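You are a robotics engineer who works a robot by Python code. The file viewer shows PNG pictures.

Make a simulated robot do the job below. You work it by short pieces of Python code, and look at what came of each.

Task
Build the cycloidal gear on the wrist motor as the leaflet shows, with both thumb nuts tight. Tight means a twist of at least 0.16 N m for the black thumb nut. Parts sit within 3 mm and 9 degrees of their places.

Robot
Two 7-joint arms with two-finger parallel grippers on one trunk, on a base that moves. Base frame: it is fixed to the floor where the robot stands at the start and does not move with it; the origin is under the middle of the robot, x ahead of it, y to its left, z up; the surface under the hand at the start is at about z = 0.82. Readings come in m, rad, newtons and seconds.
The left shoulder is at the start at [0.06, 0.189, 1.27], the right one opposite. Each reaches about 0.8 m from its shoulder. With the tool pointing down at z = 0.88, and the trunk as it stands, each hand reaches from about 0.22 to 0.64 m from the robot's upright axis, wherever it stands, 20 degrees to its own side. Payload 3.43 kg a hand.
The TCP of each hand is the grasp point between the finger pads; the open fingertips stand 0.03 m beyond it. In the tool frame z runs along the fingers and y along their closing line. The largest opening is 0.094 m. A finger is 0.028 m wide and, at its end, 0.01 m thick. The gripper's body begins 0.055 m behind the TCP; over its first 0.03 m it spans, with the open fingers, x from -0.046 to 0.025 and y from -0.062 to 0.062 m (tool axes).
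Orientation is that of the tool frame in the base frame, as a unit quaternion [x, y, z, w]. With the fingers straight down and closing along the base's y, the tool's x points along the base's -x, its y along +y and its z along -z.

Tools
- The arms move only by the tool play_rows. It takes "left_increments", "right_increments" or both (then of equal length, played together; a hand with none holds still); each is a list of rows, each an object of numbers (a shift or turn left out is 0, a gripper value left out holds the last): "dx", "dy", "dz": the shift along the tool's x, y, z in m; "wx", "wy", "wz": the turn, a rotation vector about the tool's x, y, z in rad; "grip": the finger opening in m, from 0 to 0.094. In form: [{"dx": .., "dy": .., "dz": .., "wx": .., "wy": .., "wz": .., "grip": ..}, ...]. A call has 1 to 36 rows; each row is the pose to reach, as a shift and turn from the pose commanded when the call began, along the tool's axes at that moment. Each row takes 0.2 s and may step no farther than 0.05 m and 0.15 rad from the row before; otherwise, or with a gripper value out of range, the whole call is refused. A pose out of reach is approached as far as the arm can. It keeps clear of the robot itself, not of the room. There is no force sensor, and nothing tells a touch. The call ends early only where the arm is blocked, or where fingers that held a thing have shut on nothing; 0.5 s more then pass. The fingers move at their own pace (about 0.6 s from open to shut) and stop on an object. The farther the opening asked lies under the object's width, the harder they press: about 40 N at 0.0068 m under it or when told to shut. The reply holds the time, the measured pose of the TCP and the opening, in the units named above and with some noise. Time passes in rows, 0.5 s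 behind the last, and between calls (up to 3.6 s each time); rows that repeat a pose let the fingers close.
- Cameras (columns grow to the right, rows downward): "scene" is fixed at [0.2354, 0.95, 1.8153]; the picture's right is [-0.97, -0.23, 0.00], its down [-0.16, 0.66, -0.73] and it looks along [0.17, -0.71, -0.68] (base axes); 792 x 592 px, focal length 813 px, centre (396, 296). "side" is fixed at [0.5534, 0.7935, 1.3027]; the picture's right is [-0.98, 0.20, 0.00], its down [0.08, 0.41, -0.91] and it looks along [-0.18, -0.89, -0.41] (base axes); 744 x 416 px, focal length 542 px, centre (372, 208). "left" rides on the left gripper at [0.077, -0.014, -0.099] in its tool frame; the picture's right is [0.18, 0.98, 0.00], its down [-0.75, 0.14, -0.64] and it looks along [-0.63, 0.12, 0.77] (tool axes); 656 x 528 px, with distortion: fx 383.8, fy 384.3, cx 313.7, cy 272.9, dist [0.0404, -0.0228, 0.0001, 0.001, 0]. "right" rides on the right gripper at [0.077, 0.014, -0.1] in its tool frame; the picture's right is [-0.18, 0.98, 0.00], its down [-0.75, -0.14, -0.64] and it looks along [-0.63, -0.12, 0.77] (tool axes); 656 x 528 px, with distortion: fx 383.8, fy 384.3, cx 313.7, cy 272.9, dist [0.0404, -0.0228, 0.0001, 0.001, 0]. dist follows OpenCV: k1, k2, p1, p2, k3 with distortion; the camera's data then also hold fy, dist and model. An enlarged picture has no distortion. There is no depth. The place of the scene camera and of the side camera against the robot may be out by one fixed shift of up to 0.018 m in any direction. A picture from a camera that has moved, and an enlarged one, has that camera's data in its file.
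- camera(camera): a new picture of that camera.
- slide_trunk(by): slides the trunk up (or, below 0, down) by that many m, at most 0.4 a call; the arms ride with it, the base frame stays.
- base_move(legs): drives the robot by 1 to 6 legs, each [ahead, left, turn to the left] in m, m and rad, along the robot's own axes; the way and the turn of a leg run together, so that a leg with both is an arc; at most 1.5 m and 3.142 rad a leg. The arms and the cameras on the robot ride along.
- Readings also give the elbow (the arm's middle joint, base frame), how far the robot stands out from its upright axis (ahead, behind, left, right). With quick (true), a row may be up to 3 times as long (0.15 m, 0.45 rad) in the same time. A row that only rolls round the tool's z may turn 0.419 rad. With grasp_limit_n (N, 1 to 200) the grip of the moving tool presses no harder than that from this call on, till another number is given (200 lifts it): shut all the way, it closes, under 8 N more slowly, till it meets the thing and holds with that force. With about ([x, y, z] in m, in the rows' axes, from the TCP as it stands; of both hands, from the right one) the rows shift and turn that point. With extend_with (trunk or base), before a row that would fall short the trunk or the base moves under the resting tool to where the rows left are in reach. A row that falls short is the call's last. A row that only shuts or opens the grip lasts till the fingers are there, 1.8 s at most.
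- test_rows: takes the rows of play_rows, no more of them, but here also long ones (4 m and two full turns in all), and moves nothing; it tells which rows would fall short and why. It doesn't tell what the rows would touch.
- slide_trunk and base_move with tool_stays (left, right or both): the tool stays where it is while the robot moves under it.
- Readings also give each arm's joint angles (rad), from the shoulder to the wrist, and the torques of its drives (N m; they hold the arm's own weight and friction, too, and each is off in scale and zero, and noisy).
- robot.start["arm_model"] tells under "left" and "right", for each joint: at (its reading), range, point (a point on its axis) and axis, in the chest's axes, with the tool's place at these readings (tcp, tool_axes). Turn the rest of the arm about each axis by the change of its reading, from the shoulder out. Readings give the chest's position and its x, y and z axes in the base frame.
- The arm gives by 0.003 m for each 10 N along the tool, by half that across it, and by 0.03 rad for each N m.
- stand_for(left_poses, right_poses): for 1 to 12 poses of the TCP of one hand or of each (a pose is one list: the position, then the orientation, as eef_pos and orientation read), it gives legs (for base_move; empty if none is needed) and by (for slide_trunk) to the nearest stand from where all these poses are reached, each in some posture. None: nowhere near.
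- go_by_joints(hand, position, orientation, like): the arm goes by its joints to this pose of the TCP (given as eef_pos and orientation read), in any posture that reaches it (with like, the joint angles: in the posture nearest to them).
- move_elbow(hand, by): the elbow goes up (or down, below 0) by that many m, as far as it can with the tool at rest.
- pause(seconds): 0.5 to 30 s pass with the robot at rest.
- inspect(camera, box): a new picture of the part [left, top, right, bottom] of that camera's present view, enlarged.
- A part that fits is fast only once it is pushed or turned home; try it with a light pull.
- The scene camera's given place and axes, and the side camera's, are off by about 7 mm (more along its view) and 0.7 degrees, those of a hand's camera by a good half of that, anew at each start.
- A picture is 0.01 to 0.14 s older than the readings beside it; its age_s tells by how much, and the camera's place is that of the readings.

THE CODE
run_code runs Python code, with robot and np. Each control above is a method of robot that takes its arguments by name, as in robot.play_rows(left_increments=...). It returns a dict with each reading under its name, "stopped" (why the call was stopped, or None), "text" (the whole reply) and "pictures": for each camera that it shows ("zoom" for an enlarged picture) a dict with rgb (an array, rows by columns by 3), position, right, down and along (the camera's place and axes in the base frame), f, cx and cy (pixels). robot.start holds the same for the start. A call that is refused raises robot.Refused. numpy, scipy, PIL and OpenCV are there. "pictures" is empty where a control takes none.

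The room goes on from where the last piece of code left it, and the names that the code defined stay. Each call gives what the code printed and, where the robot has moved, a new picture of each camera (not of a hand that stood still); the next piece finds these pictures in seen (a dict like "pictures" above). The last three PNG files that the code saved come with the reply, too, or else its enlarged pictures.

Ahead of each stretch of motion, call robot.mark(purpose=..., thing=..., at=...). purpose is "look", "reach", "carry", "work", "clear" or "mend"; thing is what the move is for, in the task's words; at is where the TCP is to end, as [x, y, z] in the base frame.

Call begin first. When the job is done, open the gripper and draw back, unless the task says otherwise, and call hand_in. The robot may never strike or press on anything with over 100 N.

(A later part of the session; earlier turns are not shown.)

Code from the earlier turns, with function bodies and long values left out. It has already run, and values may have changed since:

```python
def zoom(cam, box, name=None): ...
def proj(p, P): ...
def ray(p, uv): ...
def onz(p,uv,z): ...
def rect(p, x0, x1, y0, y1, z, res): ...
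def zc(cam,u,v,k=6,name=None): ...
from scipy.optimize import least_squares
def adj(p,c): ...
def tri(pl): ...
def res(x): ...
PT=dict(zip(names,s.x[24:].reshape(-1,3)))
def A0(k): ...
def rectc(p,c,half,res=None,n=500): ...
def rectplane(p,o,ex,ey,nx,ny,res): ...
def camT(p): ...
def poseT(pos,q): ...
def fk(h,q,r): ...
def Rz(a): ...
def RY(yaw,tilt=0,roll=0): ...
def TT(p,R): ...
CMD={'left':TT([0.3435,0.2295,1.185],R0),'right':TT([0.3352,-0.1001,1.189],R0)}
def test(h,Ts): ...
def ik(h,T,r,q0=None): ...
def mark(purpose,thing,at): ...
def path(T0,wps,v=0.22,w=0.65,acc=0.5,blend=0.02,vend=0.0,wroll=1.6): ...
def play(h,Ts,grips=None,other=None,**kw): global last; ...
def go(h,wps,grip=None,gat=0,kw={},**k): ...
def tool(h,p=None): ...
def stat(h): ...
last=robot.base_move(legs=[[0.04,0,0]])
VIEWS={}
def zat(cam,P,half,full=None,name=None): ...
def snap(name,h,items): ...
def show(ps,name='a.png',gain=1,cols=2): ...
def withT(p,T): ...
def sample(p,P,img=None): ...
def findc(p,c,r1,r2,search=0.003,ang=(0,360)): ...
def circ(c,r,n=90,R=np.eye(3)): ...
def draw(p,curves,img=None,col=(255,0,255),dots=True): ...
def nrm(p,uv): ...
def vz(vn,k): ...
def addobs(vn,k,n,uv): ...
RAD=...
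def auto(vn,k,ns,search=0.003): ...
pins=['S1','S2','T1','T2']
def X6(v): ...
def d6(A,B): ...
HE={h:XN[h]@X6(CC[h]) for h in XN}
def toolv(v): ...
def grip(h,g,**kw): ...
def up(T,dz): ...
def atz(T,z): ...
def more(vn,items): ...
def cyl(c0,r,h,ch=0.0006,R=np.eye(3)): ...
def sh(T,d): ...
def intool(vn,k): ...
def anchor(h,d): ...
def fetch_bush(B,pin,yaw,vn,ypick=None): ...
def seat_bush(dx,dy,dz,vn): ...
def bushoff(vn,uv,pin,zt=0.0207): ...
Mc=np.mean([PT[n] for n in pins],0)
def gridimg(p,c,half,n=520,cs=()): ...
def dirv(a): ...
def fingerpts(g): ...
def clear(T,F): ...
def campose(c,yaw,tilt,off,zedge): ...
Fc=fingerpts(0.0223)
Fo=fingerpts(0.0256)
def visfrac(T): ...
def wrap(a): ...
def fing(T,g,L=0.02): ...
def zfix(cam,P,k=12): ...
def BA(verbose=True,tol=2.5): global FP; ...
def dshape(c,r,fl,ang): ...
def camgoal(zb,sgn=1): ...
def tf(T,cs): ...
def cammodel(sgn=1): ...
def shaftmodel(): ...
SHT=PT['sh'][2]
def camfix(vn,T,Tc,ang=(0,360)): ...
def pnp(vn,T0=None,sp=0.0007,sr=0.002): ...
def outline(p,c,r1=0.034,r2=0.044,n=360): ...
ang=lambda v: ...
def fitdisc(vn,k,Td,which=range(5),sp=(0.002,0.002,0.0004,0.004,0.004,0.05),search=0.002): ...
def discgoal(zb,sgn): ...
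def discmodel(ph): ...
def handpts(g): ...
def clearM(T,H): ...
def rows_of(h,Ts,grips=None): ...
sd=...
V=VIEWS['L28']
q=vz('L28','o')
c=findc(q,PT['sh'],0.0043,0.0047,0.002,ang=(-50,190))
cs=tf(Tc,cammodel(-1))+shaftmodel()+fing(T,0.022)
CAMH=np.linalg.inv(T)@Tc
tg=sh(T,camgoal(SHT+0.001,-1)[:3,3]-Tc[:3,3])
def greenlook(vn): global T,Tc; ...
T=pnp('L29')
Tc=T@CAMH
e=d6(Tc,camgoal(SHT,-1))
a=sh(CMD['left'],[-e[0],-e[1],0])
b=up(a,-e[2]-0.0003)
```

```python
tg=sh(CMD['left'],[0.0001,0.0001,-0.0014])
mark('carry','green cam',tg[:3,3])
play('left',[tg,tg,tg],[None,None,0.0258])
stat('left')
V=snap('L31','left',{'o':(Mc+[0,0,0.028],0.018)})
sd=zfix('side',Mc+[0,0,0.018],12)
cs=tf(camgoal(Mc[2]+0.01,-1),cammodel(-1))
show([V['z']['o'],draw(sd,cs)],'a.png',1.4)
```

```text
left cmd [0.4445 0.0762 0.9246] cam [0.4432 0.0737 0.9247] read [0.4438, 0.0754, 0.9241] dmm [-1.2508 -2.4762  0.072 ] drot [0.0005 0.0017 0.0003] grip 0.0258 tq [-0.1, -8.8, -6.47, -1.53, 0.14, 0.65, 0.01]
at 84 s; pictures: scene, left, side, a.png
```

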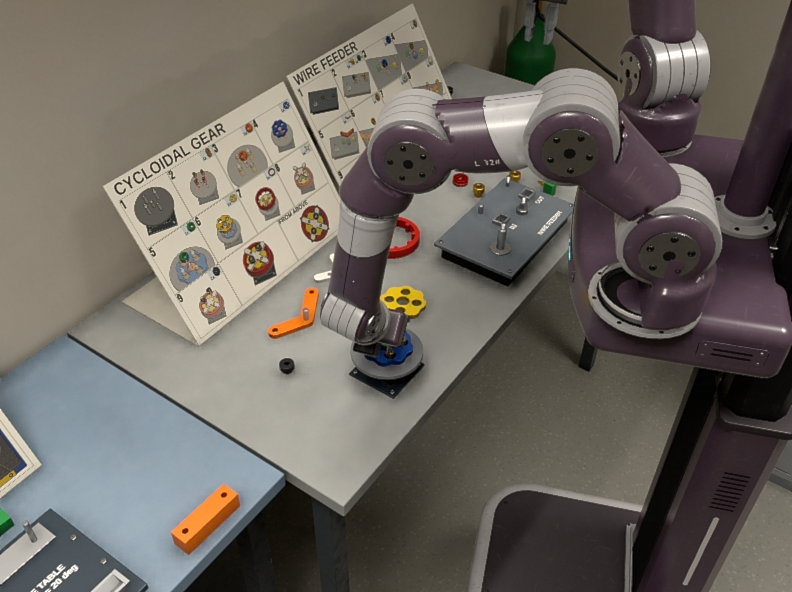

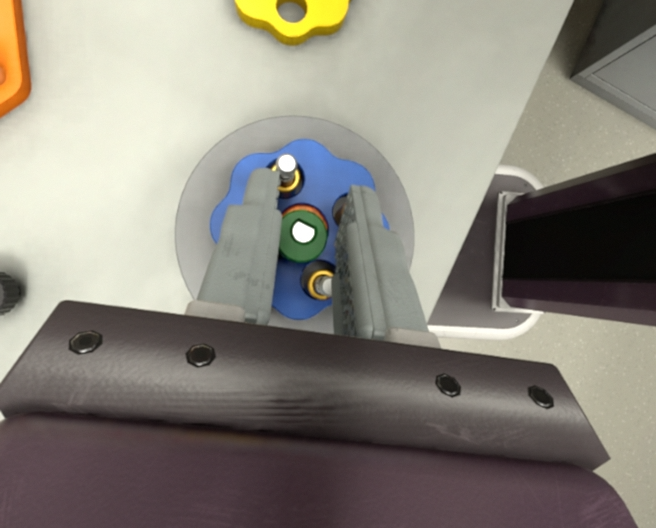

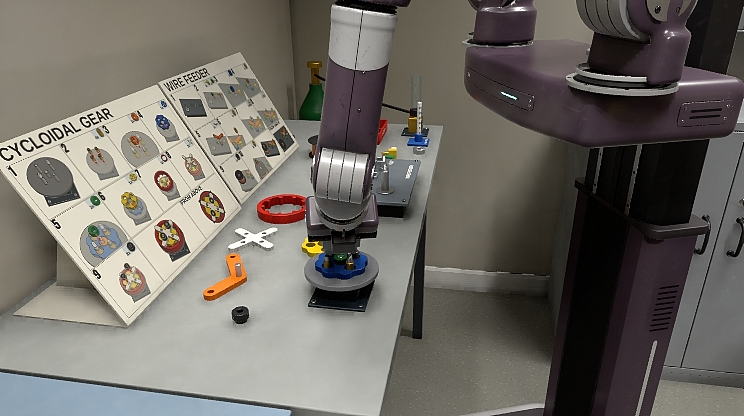

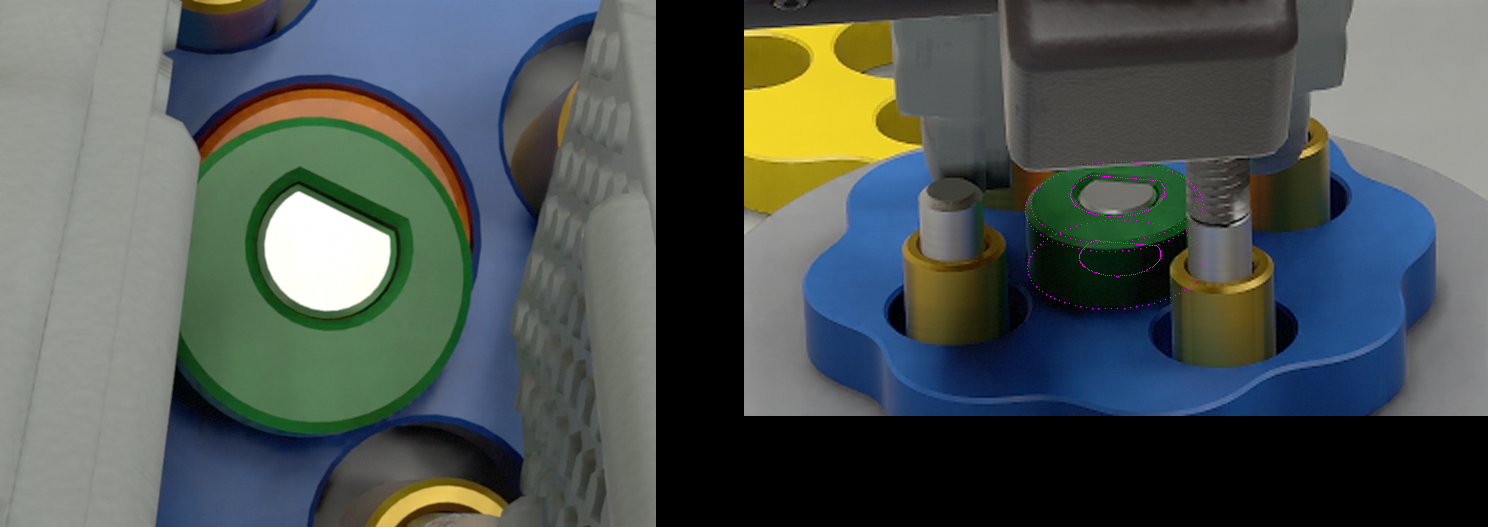

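```python
park=TT([0.55,0.25,1.03],RY(-10))
Ts=path(CMD['left'],[up(CMD['left'],0.06),TT([0.49,0.17,1.01],RY(45,12)),park],blend=0.03)
print(len(Ts),test('left',Ts))
mark('clear','green cam',park[:3,3])
play('left',Ts)
tg=TT([*PT['yc'][:2],0.8545],RY(-20.4))
Ts=path(CMD['right'],[TT([0.44,-0.15,0.99],RY(-25)),up(tg,0.06),tg],blend=0.04,v=0.23)
print(len(Ts),test('right',Ts),min(clearM(T,handpts(0.094)) for T in Ts))
mark('reach','yellow disc',tg[:3,3])
play('right',Ts,[0.094]*len(Ts));stat('right')
V=snap('R32','right',{'d':(PT['yc'],0.045)});V['T']=CMD['right']@HE['right']
show([auto('R32','d',['yc','yB','yC','yD'],0.004)],'a.png')
T=pnp('R32',sp=0.002,sr=0.004)
```

```text
19 every row is in reach
17 every row is in reach 0.035285148445303685
right cmd [ 0.453  -0.0964  0.8545] cam [ 0.4532 -0.0959  0.8563] read [0.454, -0.0955, 0.8556] dmm [0.1737 0.4421 1.7632] drot [ 0.0056 -0.0003  0.0011] grip 0.0936 tq [0.55, -10.56, -6.56, -1.19, 0.07, 0.06, -0.12]
R32 yc [-0.6487 -0.359 ]
R32 yB [-0.6247 -0.3135]
R32 yC [-0.8351 -0.2194]
R32 yD [-0.6031 -0.0365]
pnp [ 0.1249  0.4048  0.9247  3.0301 -0.4226  1.0399] res [ 1.7 -0.7 -0.7  0.2 -0.1  0.3 -0.6  0. ]
at 93 s; pictures: scene, right, left, side, a.png
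```

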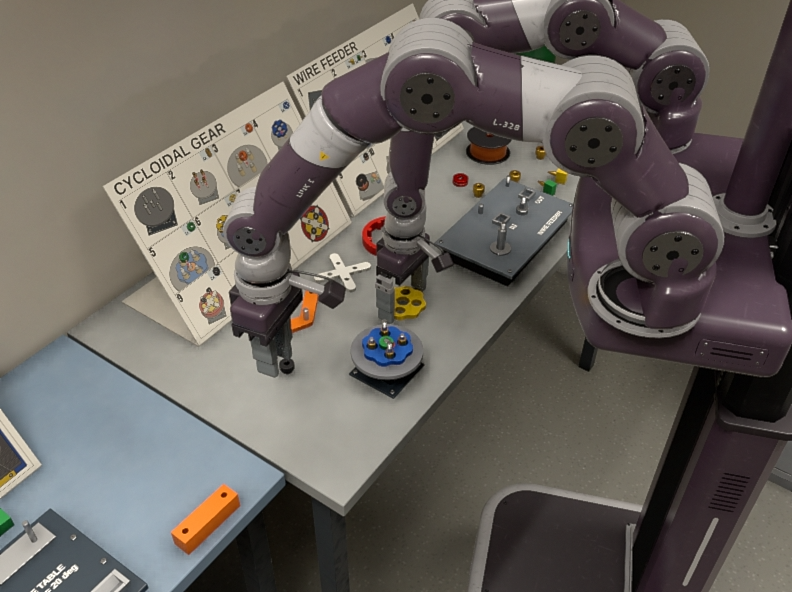

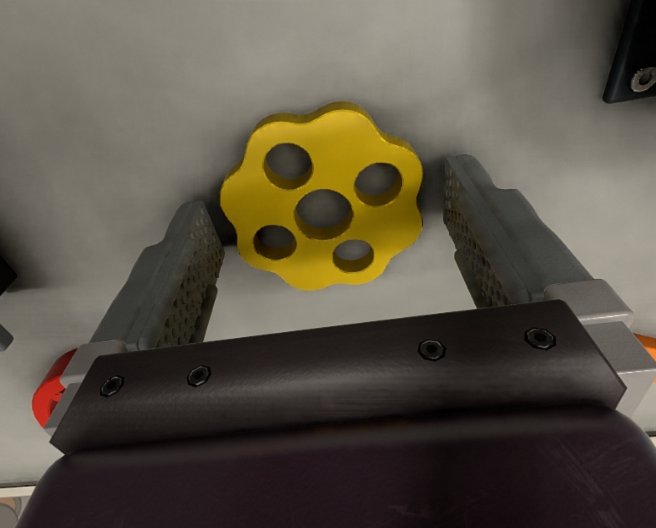

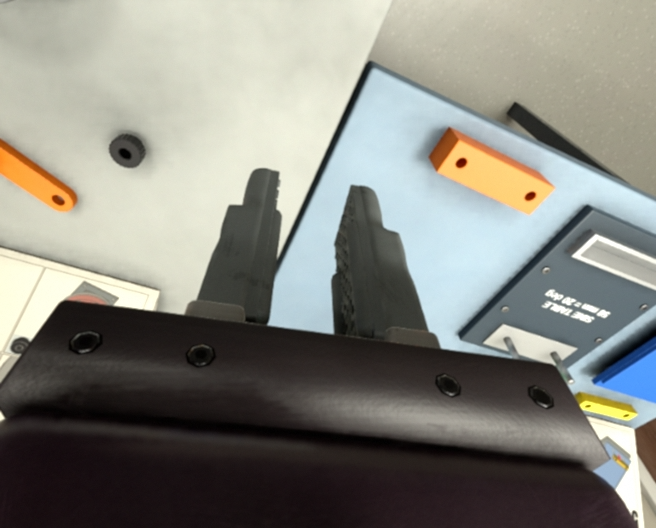

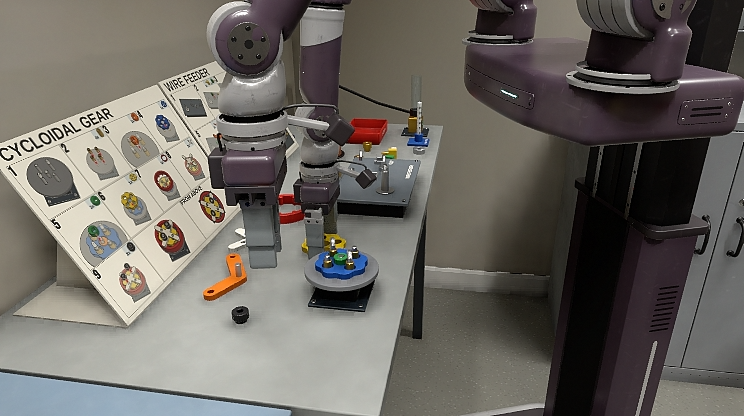

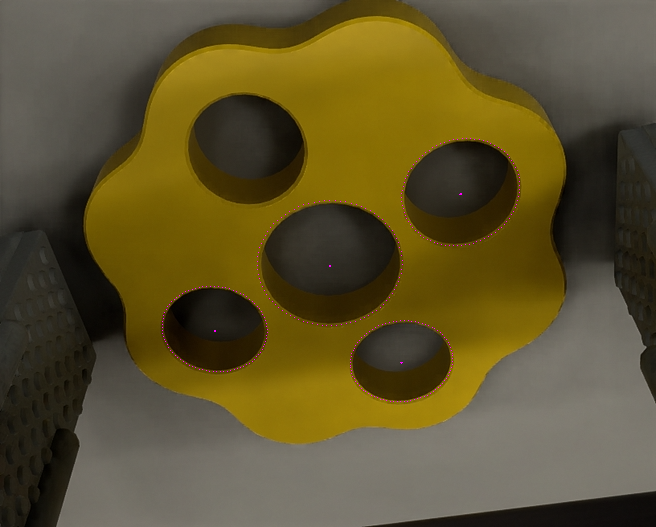

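```python
CMD['right']=T.copy()
tg=TT([*PT['yc'][:2],0.8522],T[:3,:3])
play('right',[tg,tg],[0.086,0.0],grasp_limit_n=25)
stat('right')
V=snap('R33','right',{'d':(PT['yc'],0.04)});V['T']=CMD['right']@HE['right']
Td,im=fitdisc('R33','d',TT(PT['yc'],Rz(2.1)),sp=(0.002,0.002,0.0004,0.002,0.002,0.05))
DH=np.linalg.inv(CMD['right'])@Td
assert 0.076<last['right_gripper_width']<0.079
hv=discgoal(PT['T1'][2]+0.004,-1)@np.linalg.inv(DH);lo=discgoal(Mc[2]+0.0203+0.003,-1)@np.linalg.inv(DH)
mark('carry','yellow disc',lo[:3,3])
Ts=path(CMD['right'],[atz(CMD['right'],hv[2,3]+0.014),up(hv,0.014),hv],blend=0.035,v=0.18,vend=0.03)+path(hv,[lo],v=0.03,acc=2)
play('right',Ts)
stat('right')
V=snap('R34','right',{'d':((lo@DH)[:3,3],0.04),'n':(PT['nut'],0.02)});V['T']=CMD['right']@HE['right']
im=auto('R34','d',['T1','T2'],0.003)
T=pnp('R34',sp=0.002,sr=0.004)
Td=T@DH;print(d6(Td,discgoal(Mc[2]+0.01,-1))*1000)
sd=zfix('side',Mc+[0,0,0.025],8);sc=zfix('scene',Mc+[0,0,0.025],9)
cs=tf(Td,discmodel(0))
show([draw(vz('R34','d'),cs[:5],im),draw(sd,cs),draw(sc,cs)],'a.png',1.3)
```

```text
right cmd [ 0.453  -0.0964  0.8522] cam [ 0.4527 -0.097   0.8507] read [0.4539, -0.0961, 0.8513] dmm [-0.3539 -0.5857 -1.5088] drot [ 0.0017 -0.0013  0.0009] grip 0.0775 tq [0.35, -10.34, -6.82, -1.6, 0.02, -0.03, -0.04]
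disc [-0.2038  0.2599  0.5605  0.1652 -0.0989  1.1035] [ 0.2 -0.4  0.1  0.3 -0.5 -0.4  0.5  0.7 -0.4 -0.3]
right cmd [0.4436 0.0657 0.9248] cam [0.4428 0.0658 0.9226] read [0.4432, 0.0662, 0.9237] dmm [-0.8124  0.0824 -2.1379] drot [-0.0051 -0.0027 -0.0015] grip 0.0775 tq [0.2, -11.45, -8.02, -2.59, 0.01, 0.0, -0.11]
R34 T1 [0.6955 0.0072]
R34 T2 [ 0.5556 -0.2246]
pnp [-0.2384  0.1126 -0.689  -3.0726 -3.3987 -0.5503] res [-0.2 -0.7  0.2  0.8]
[-0.1616  0.0433 12.6098 -3.0726 -3.3987 -0.5503]
at 97 s; pictures: scene, right, side, a.png
```

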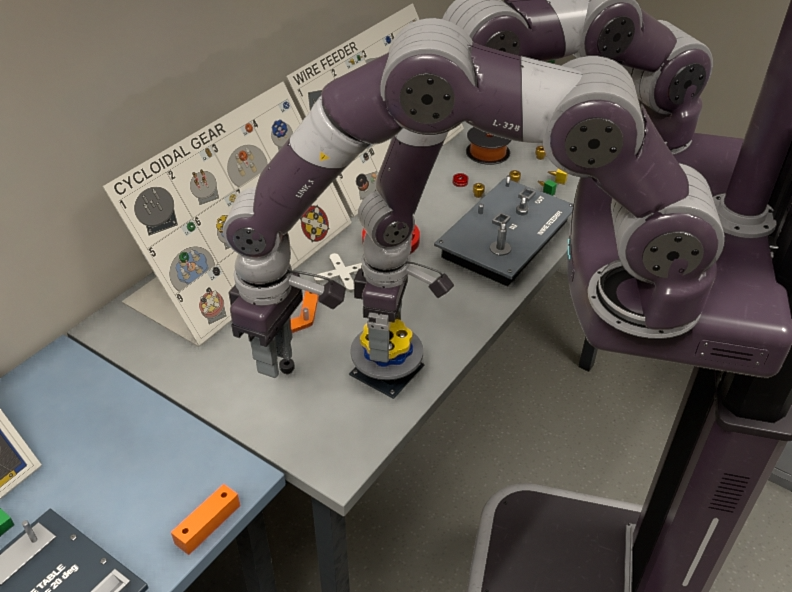

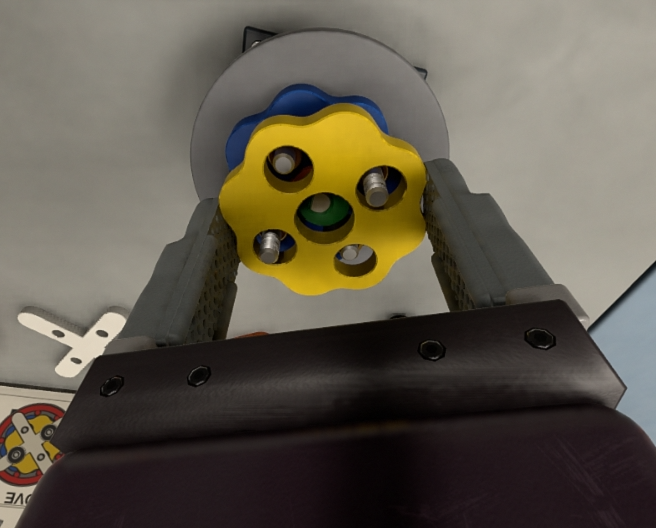

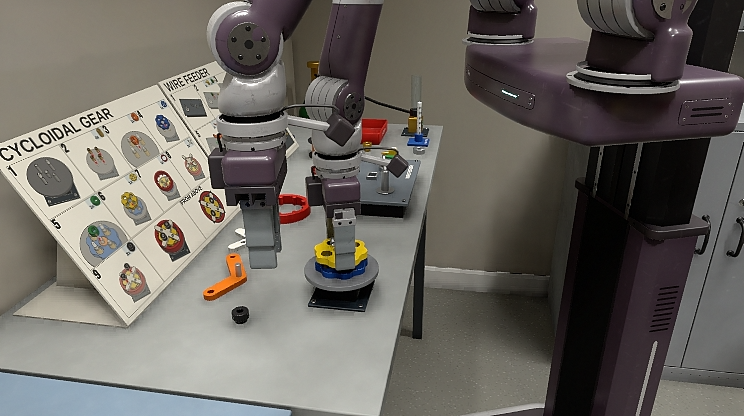

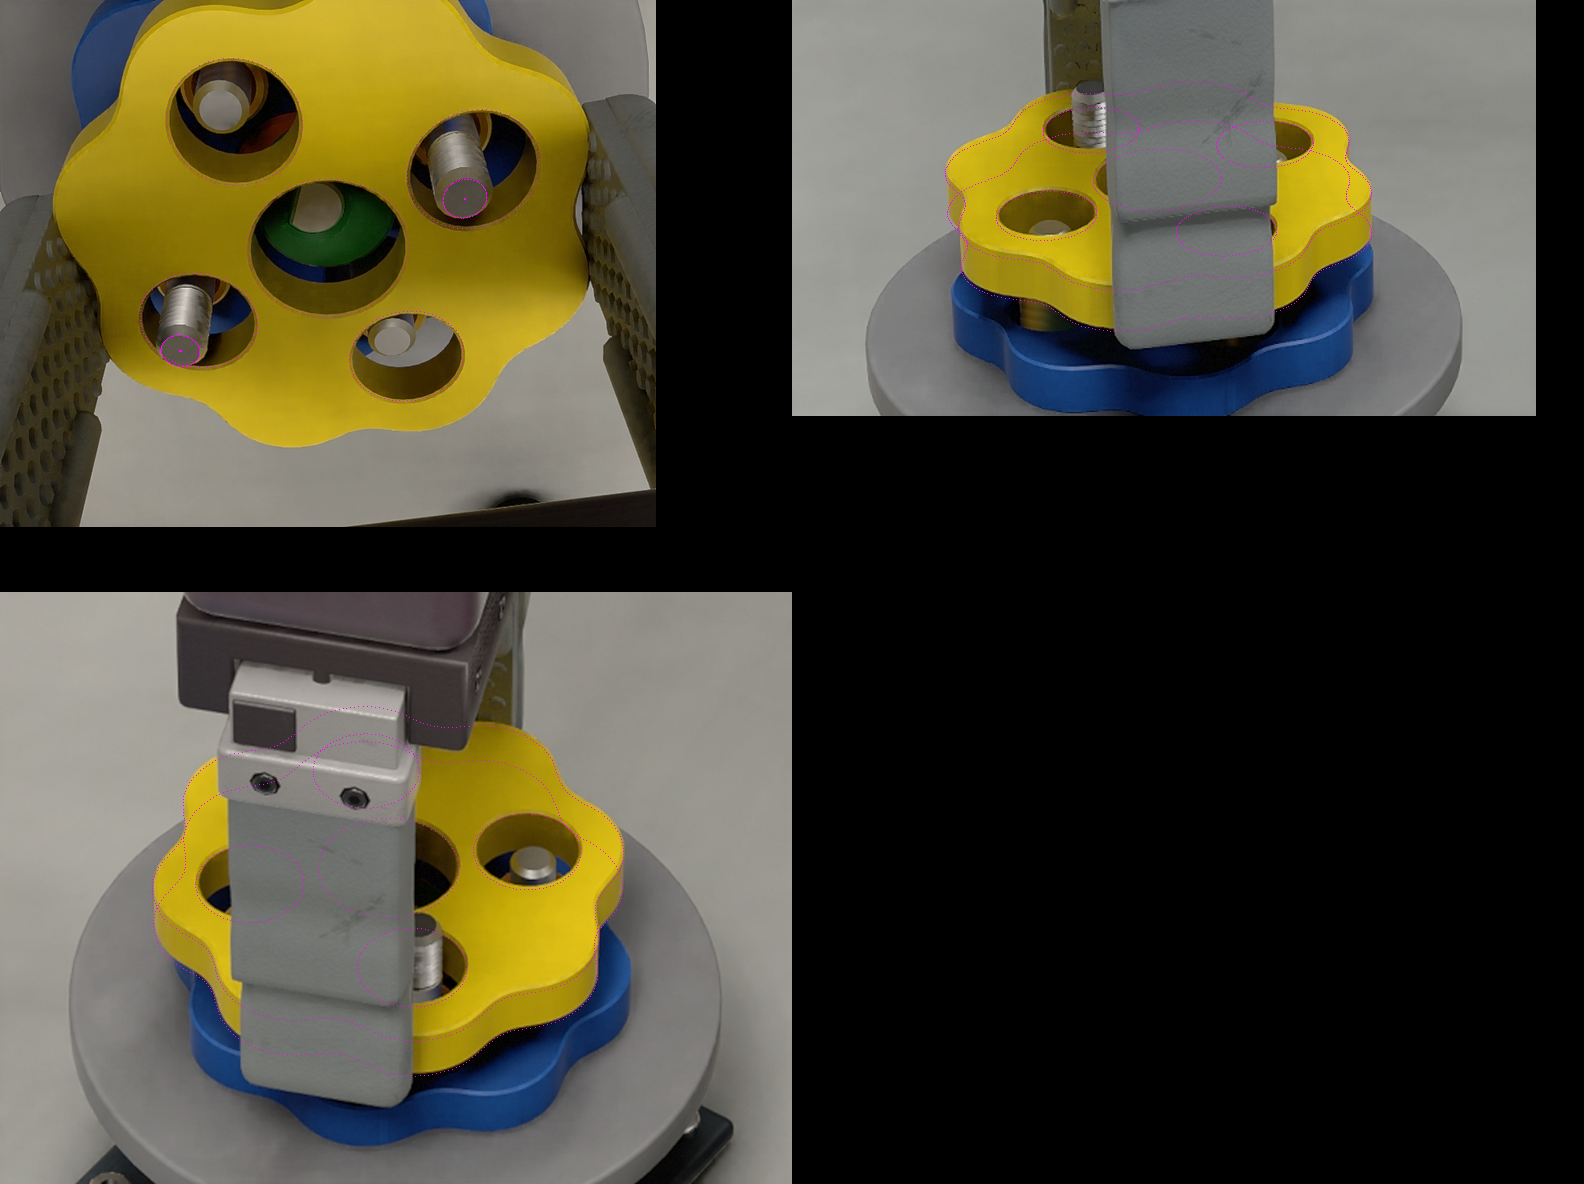

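```python
c0=CMD['right'].copy();b=sh(c0,[0.0001,0,-0.0137])
mark('carry','yellow disc',b[:3,3])
go('right',[b],v=0.02);stat('right')
T1=sh(T,b[:3,3]-c0[:3,3])
V=snap('R35','right',{'d':((b@DH)[:3,3]+[0,0,0.005],0.04)});V['T']=T1@HE['right']
im=auto('R35','d',pins,0.002)
T=pnp('R35',T1);print(d6(T@DH,discgoal(Mc[2]+0.01,-1))*1000)
sd=zfix('side',Mc+[0,0,0.015],8)
show([im,draw(sd,tf(discgoal(Mc[2]+0.01,-1),discmodel(0)))],'a.png',1.3)
# ring
pr=vz('R1','r');ps=vz('S0','side_y');p0=vz('R0','right_r')
U1=[(210,107),(334,94),(449,159),(497,264),(465,361),(369,403),(144,190)]
Us=[(None),(393,134),(320,145),(259,134),(238,108),(264,81),None]
for a,b_ in zip(U1,Us):
    if b_: print(tri([(pr,a),(ps,b_)]))
zr=0.8395
Q=onz(pr,np.array(U1,float),zr)
s=least_squares(lambda x:np.linalg.norm(Q[:,:2]-x[:2],axis=1)-x[2],[0.52,-0.266,0.043]);print(s.x,s.fun,[ang(q[:2]-s.x[:2])%40 for q in Q])
RC=np.r_[s.x[:2],zr]
show([gridimg(pr,RC,0.06,n=800,cs=[circ(RC,0.0555),circ(RC,0.046)])],'b.png',1.3)
```

```text
right cmd [0.4437 0.0657 0.9111] cam [0.4451 0.0664 0.9104] read [0.4445, 0.0662, 0.9115] dmm [ 1.3664  0.6719 -0.7291] drot [-0.0009 -0.0022  0.0007] grip 0.0775 tq [0.73, -10.04, -7.18, -2.7, -0.11, -0.19, 0.0]
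R35 S1 [-0.7942  0.4104]
R35 S2 [-1.0991  0.12  ]
R35 T1 [-1.1273 -0.0958]
R35 T2 [-1.3538  0.1741]
pnp [ 0.2405  0.0562  0.1973 -2.502  -2.277   0.4525] res [-2.4 -0.9 -1.1 -0.8  1.   0.8  2.3  1.1]
[ 0.3918 -0.0004 -0.2036 -2.502  -2.277   0.4525]
[ 0.4909 -0.2603  0.8222]
[ 0.5168 -0.2388  0.8265]
[ 0.5417 -0.2327  0.8364]
[ 0.5545 -0.2434  0.8474]
[ 0.5496 -0.2655  0.854 ]
[ 0.5168 -0.2694  0.0433] [ 0.     -0.0001  0.     -0.0002  0.0004 -0.0003  0.0001] [np.float64(36.14938738192123), np.float64(35.85037379823592), np.float64(35.85360370963548), np.float64(36.46725715840297), np.float64(36.025064963030374), np.float64(36.39349985935154), np.float64(35.78794336521777)]
at 98 s; pictures: scene, right, side, a.png, b.png
```

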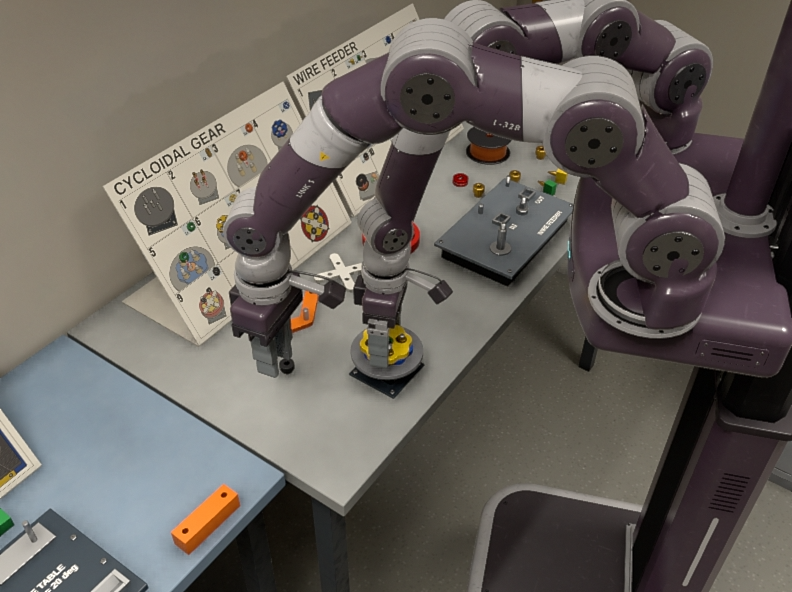

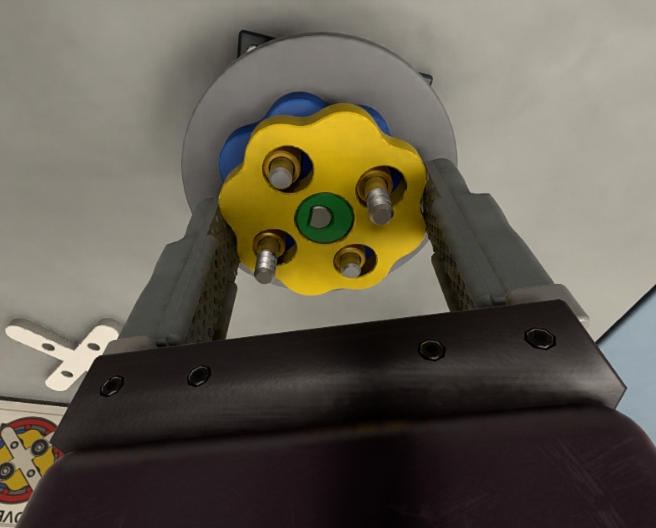

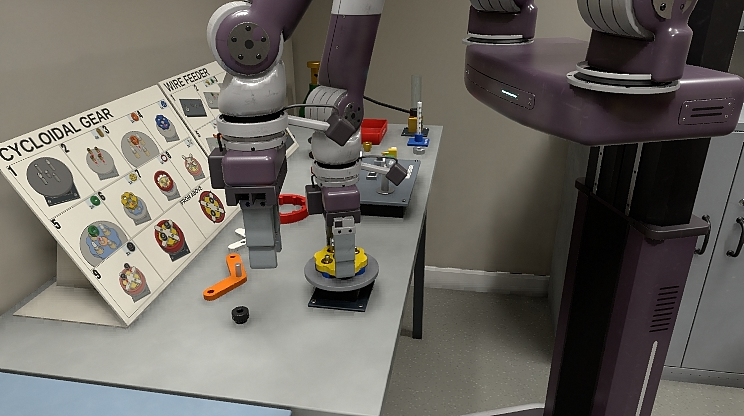

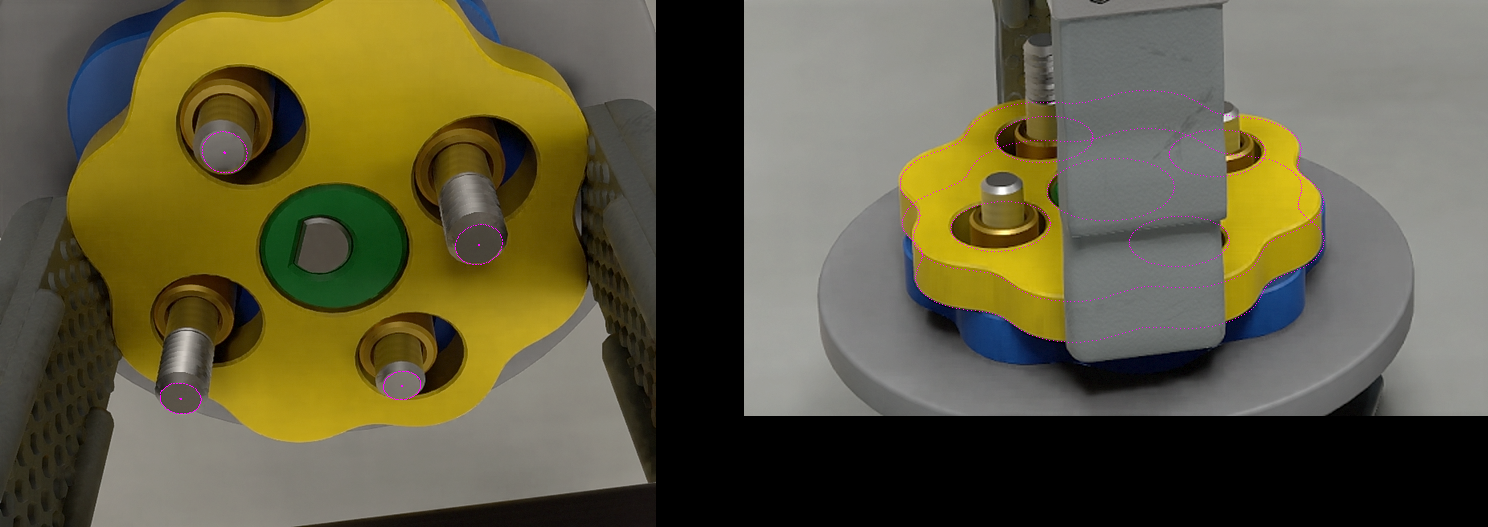

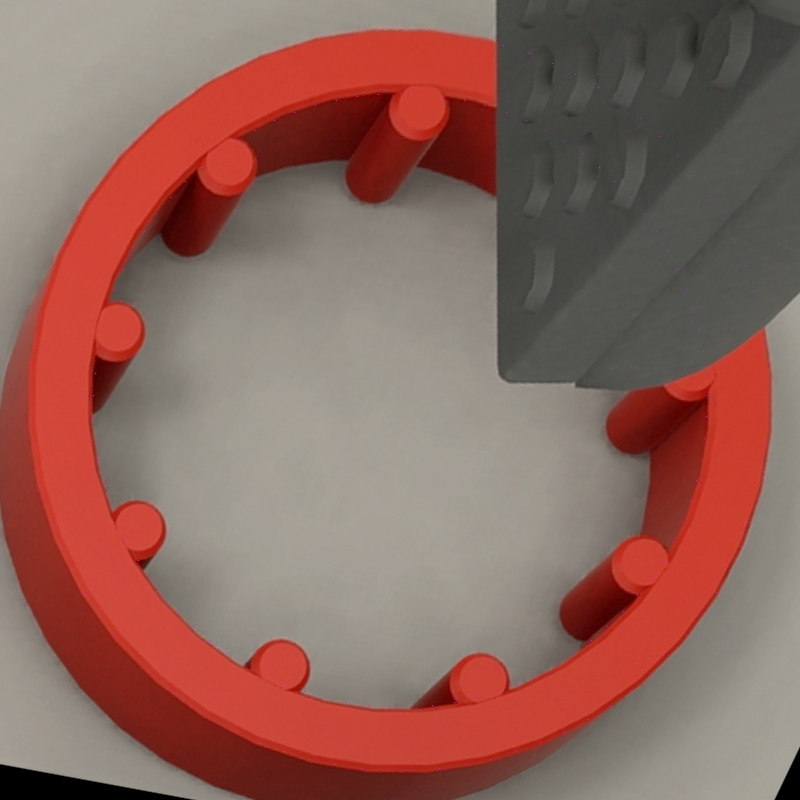

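```python
print([tri([(pr,a),(ps,b_)]) for a,b_ in zip(U1[2:6],[(393,134),(320,145),(259,134),(238,108)])],[tri([(pr,a),(ps,b_)]) for a,b_ in zip(U1[1:6],[(393,134),(320,145),(259,134),(238,108),(264,81)])])
CMD['right']=T.copy()
GA=56.1;RG=0.0462
hov=TT((RC+RG*dirv(GA))*[1,1,0]+[0,0,0.8405+0.03+0.014],RY(GA-90))
a=atz(CMD['right'],0.965)
mark('clear','yellow disc',a[:3,3])
grip('right',0.088)
Ts=path(CMD['right'],[a,atz(hov,0.95),hov],blend=0.02)
g=[0.088 if i<4 else 0.03 for i,T_ in enumerate(Ts)]
print(test('right',Ts),[round(clearM(T_,handpts(x))*1000) for T_,x in zip(Ts,g)])
mark('reach','red ring',hov[:3,3])
play('right',Ts,g);stat('right')
V=snap('R36','right',{'r':(RC,0.06),'x':(PT['x1'],0.04)})
sd=zfix('side',RC,7);sc=zfix('scene',RC,9)
show([V['z']['r'],V['z']['x'],sd,sc],'a.png',1.3)
```

```text
[array([ 0.4979, -0.2304,  0.8392]), array([ 0.5277, -0.2279,  0.8382]), array([ 0.5523, -0.2439,  0.8386]), array([ 0.5602, -0.2724,  0.8387])] [array([ 0.4909, -0.2603,  0.8222]), array([ 0.5168, -0.2388,  0.8265]), array([ 0.5417, -0.2327,  0.8364]), array([ 0.5545, -0.2434,  0.8474]), array([ 0.5496, -0.2655,  0.854 ])]
every row is in reach [13, 20, 24, 22, 51, 66, 103, 139, 152, 158, 140, 140, 140]
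right cmd [ 0.5426 -0.231   0.8845] cam [ 0.5431 -0.2321  0.8825] read [0.5432, -0.2328, 0.8838] dmm [ 0.5016 -1.0761 -1.9563] drot [ 0.0044 -0.0004 -0.0052] grip 0.0304 tq [0.81, -11.35, -8.08, -3.01, 0.04, 0.01, -0.11]
at 102 s; pictures: scene, right, side, a.png
```

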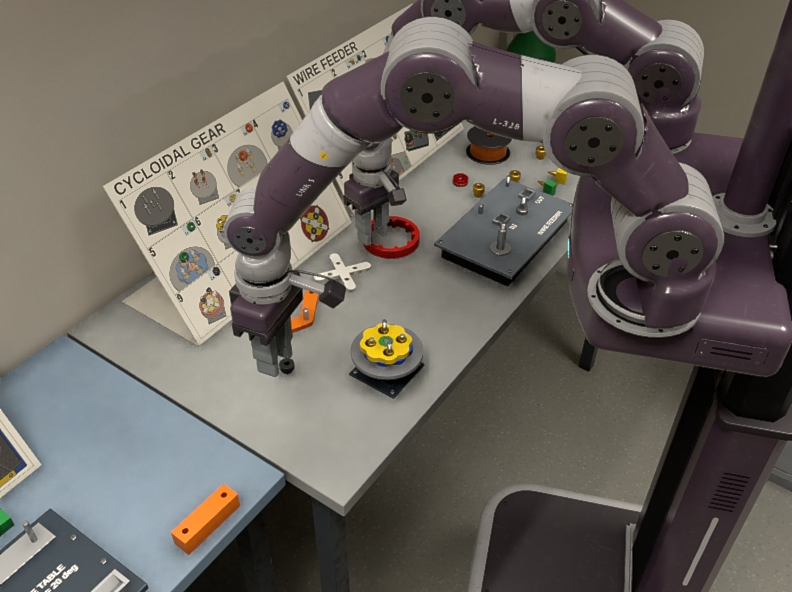

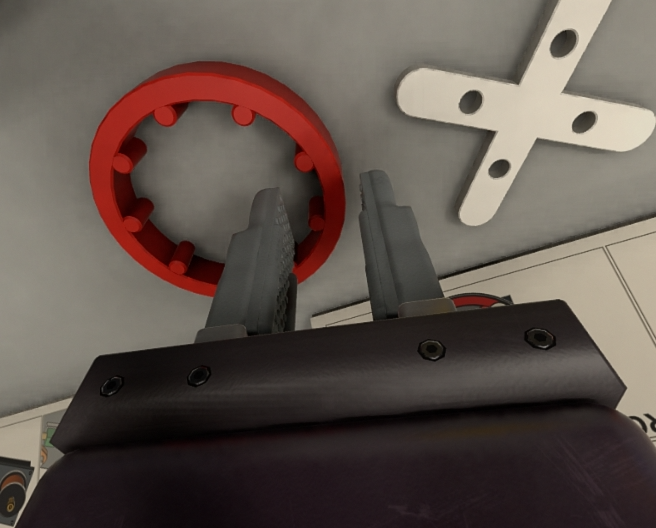

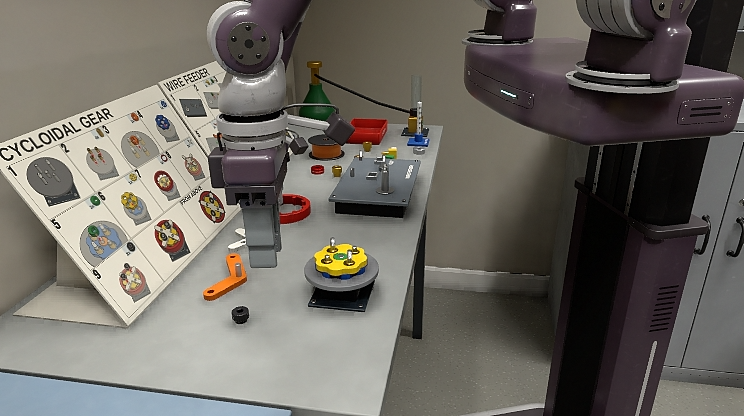

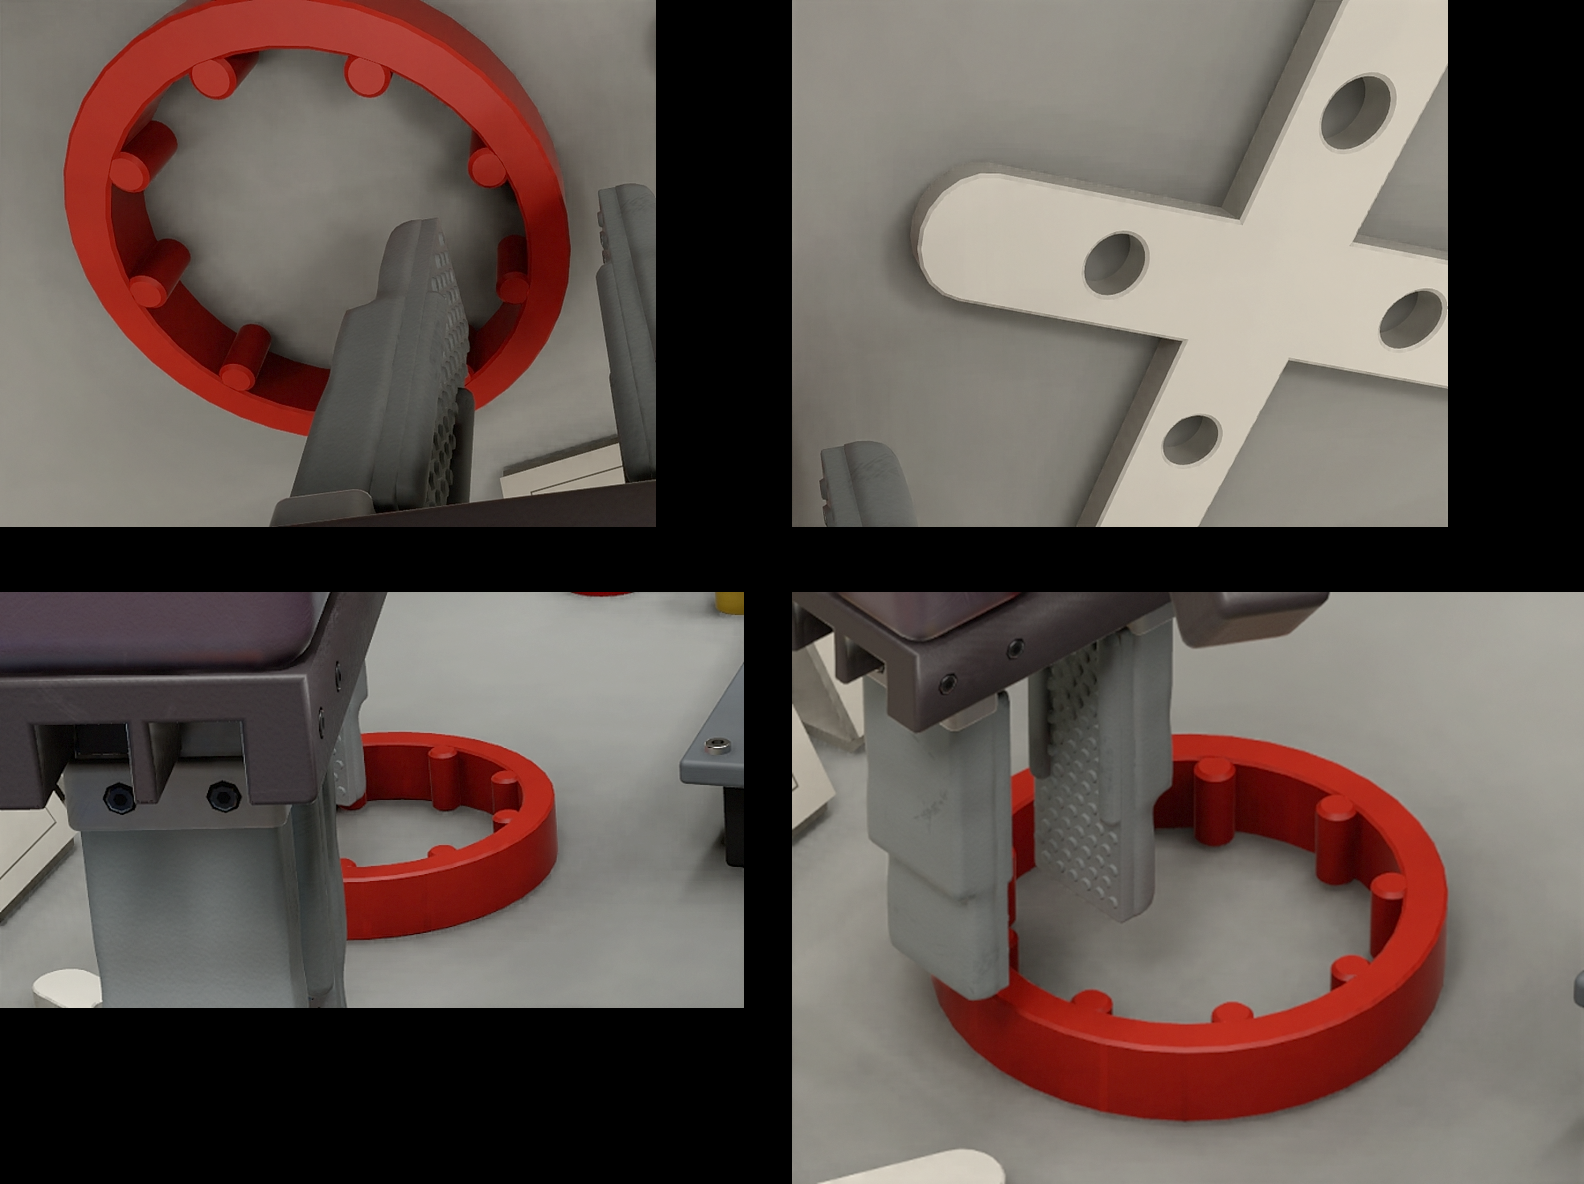

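```python
V=VIEWS['R36'];more('R36',{'x':((PT['x1']+PT['x4'])/2,0.04)})
xs=['x1','x2','x3','x4'];RAD['x']=(0.0046,0.0053)
im=auto('R36','x',xs);T=pnp('R36',sp=0.002,sr=0.004)
RR=0.0433
def fitring(vn,k,Tr,which,sp=(0.002,0.002,0.0003,0.002,0.002,0.05),search=0.002):
    p=vz(vn,k);H=np.array([RR*dirv(40*i) for i in which]);U=[];cs=[]
    for h_ in H:
        c=findc(p,(Tr@np.r_[h_,1])[:3],0.0027,0.0033,search=search);U.append(proj(p,c));cs.append(circ(c,0.003))
    def f(x):
        D=Tr@X6(x);return np.r_[((proj(p,H@D[:3,:3].T+D[:3,3])-U)/0.4).ravel(),x/sp]
    s=least_squares(f,np.zeros(6),x_scale=0.001,loss='soft_l1');print('ring',s.x*1000,np.round(s.fun[:-6],1))
    return Tr@X6(s.x),draw(p,cs,col=(0,255,255))
def ringmodel(): return [circ(RR*dirv(40*i),0.003,30) for i in range(9)]+[circ([0,0,0.0008],0.0555,200),circ([0,0,-0.019],0.0555,200),circ([0,0,0.0008],0.0462,200)]
# ring frame: x through the roller just ahead of the gripped gap
Tr,im2=fitring('R36','r',TT([*RC[:2],0.8388],Rz(36.1)),range(0,7))
print(Tr[:3,3],ang(Tr[:3,0]))
cs=tf(Tr,ringmodel())
show([draw(vz('R36','r'),cs[9:],im2,col=(0,255,255)),draw(sc,cs+fing(T,0.0304),col=(0,255,255))],'a.png',1.3)
```

```text
R36 x1 [-0.5765 -0.6722]
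R36 x2 [-0.5934 -0.8065]
R36 x3 [-0.526 -0.9  ]
R36 x4 [-0.5126 -0.8503]
pnp [ 1.1777 -0.3385 -1.7931  4.1128  0.4214 -3.4971] res [-1.   0.8  0.5  0.6  0.5 -1.3 -0.  -0.3]
ring [ 0.5677  0.3875  1.6685 -1.0454 -0.0314 -0.3825] [11.6 -1.4 -1.   0.5 -0.1  0.3  0.2  0.5 -0.  -0.2  0.1 -0.2 -0.5 -0.4]
[ 0.5171 -0.2687  0.8405] 36.07808386020149
at 102 s; pictures: a.png
```

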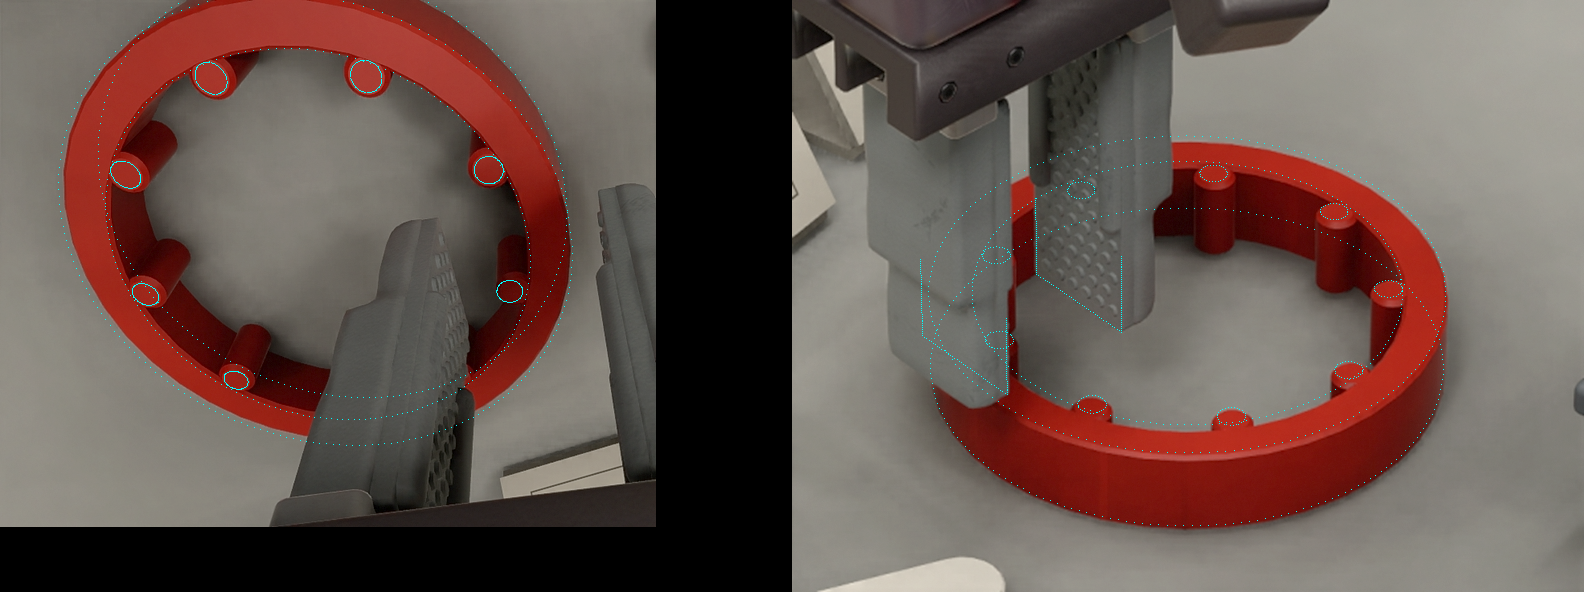

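```python
RR=0.0435;RH=0.0203
def ringmodel(): return [circ(RR*dirv(40*i),0.003,30) for i in range(9)]+[circ([0,0,-0.0006],0.0555,200),circ([0,0,-RH+0.0006],0.0555,200),circ([0,0,-0.0006],0.0462,200)]
Tr,im2=fitring('R36','r',TT([*RC[:2],0.8398],Rz(36.1)),range(1,7));print(Tr[:3,3],ang(Tr[:3,0]))
GA=ang(Tr[:3,0])+20
CMD['right']=T.copy()
tg=TT((Tr[:3,3]+RG*dirv(GA))*[1,1,0]+[0,0,0.8398+0.03-0.0065],RY(GA-90))
mark('reach','red ring',tg[:3,3])
Ts=path(T,[tg],v=0.05)
play('right',Ts+[tg,tg],[None]*(len(Ts)+1)+[0.0],grasp_limit_n=200)
stat('right')
V=snap('R37','right',{'r':(Tr[:3,3]-[0.005,0,0],0.06),'x':((PT['x1']+PT['x3'])/2,0.035)});V['T']=tg@HE['right']
auto('R37','x',['x1','x2','x3']);T=pnp('R37',sp=0.0015,sr=0.004)
Tr,im2=fitring('R37','r',Tr,range(1,7));RHD=np.linalg.inv(T)@Tr;print(RHD)
show([draw(vz('R37','r'),tf(Tr,ringmodel())[9:],im2,col=(0,255,255))],'a.png',1.3)
```

```text
ring [ 0.5041  0.0612  0.1478 -0.0727  0.0347 -0.0008] [-0.4 -0.   0.2 -0.1  0.2  0.2 -0.2 -0.1  0.1  0.   0.1 -0.1]
[ 0.5172 -0.269   0.8399] 36.09995533136966
right cmd [ 0.543  -0.2307  0.8633] cam [ 0.5418 -0.2317  0.8634] read [0.5412, -0.2313, 0.8648] dmm [-1.1983 -0.9698  0.0888] drot [-0.0038  0.0014  0.0049] grip 0.0177 tq [0.13, -11.87, -7.94, -2.73, -0.01, -0.03, -0.03]
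R37 x1 [1.5025 0.6009]
R37 x2 [1.2698 0.4418]
R37 x3 [1.5078 0.3064]
pnp [-1.0468 -0.4541  0.2009 -2.4312  2.5466  3.2302] res [-2.3 -0.3  1.9  2.   0.2 -1.4]
ring [ -0.785    0.2968   0.129    2.5273  -1.3656 -10.3862] [-4.5 -7.5  1.2  0.3  0.5  0.2 -0.2 -0.4  0.1  0.3 -0.3  0.7]
[[-0.3548  0.9349 -0.0011  0.0001]
 [ 0.9349  0.3548 -0.0055 -0.0458]
 [-0.0048 -0.003  -1.      0.0236]
 [ 0.      0.      0.      1.    ]]
at 103 s; pictures: scene, right, side, a.png
```

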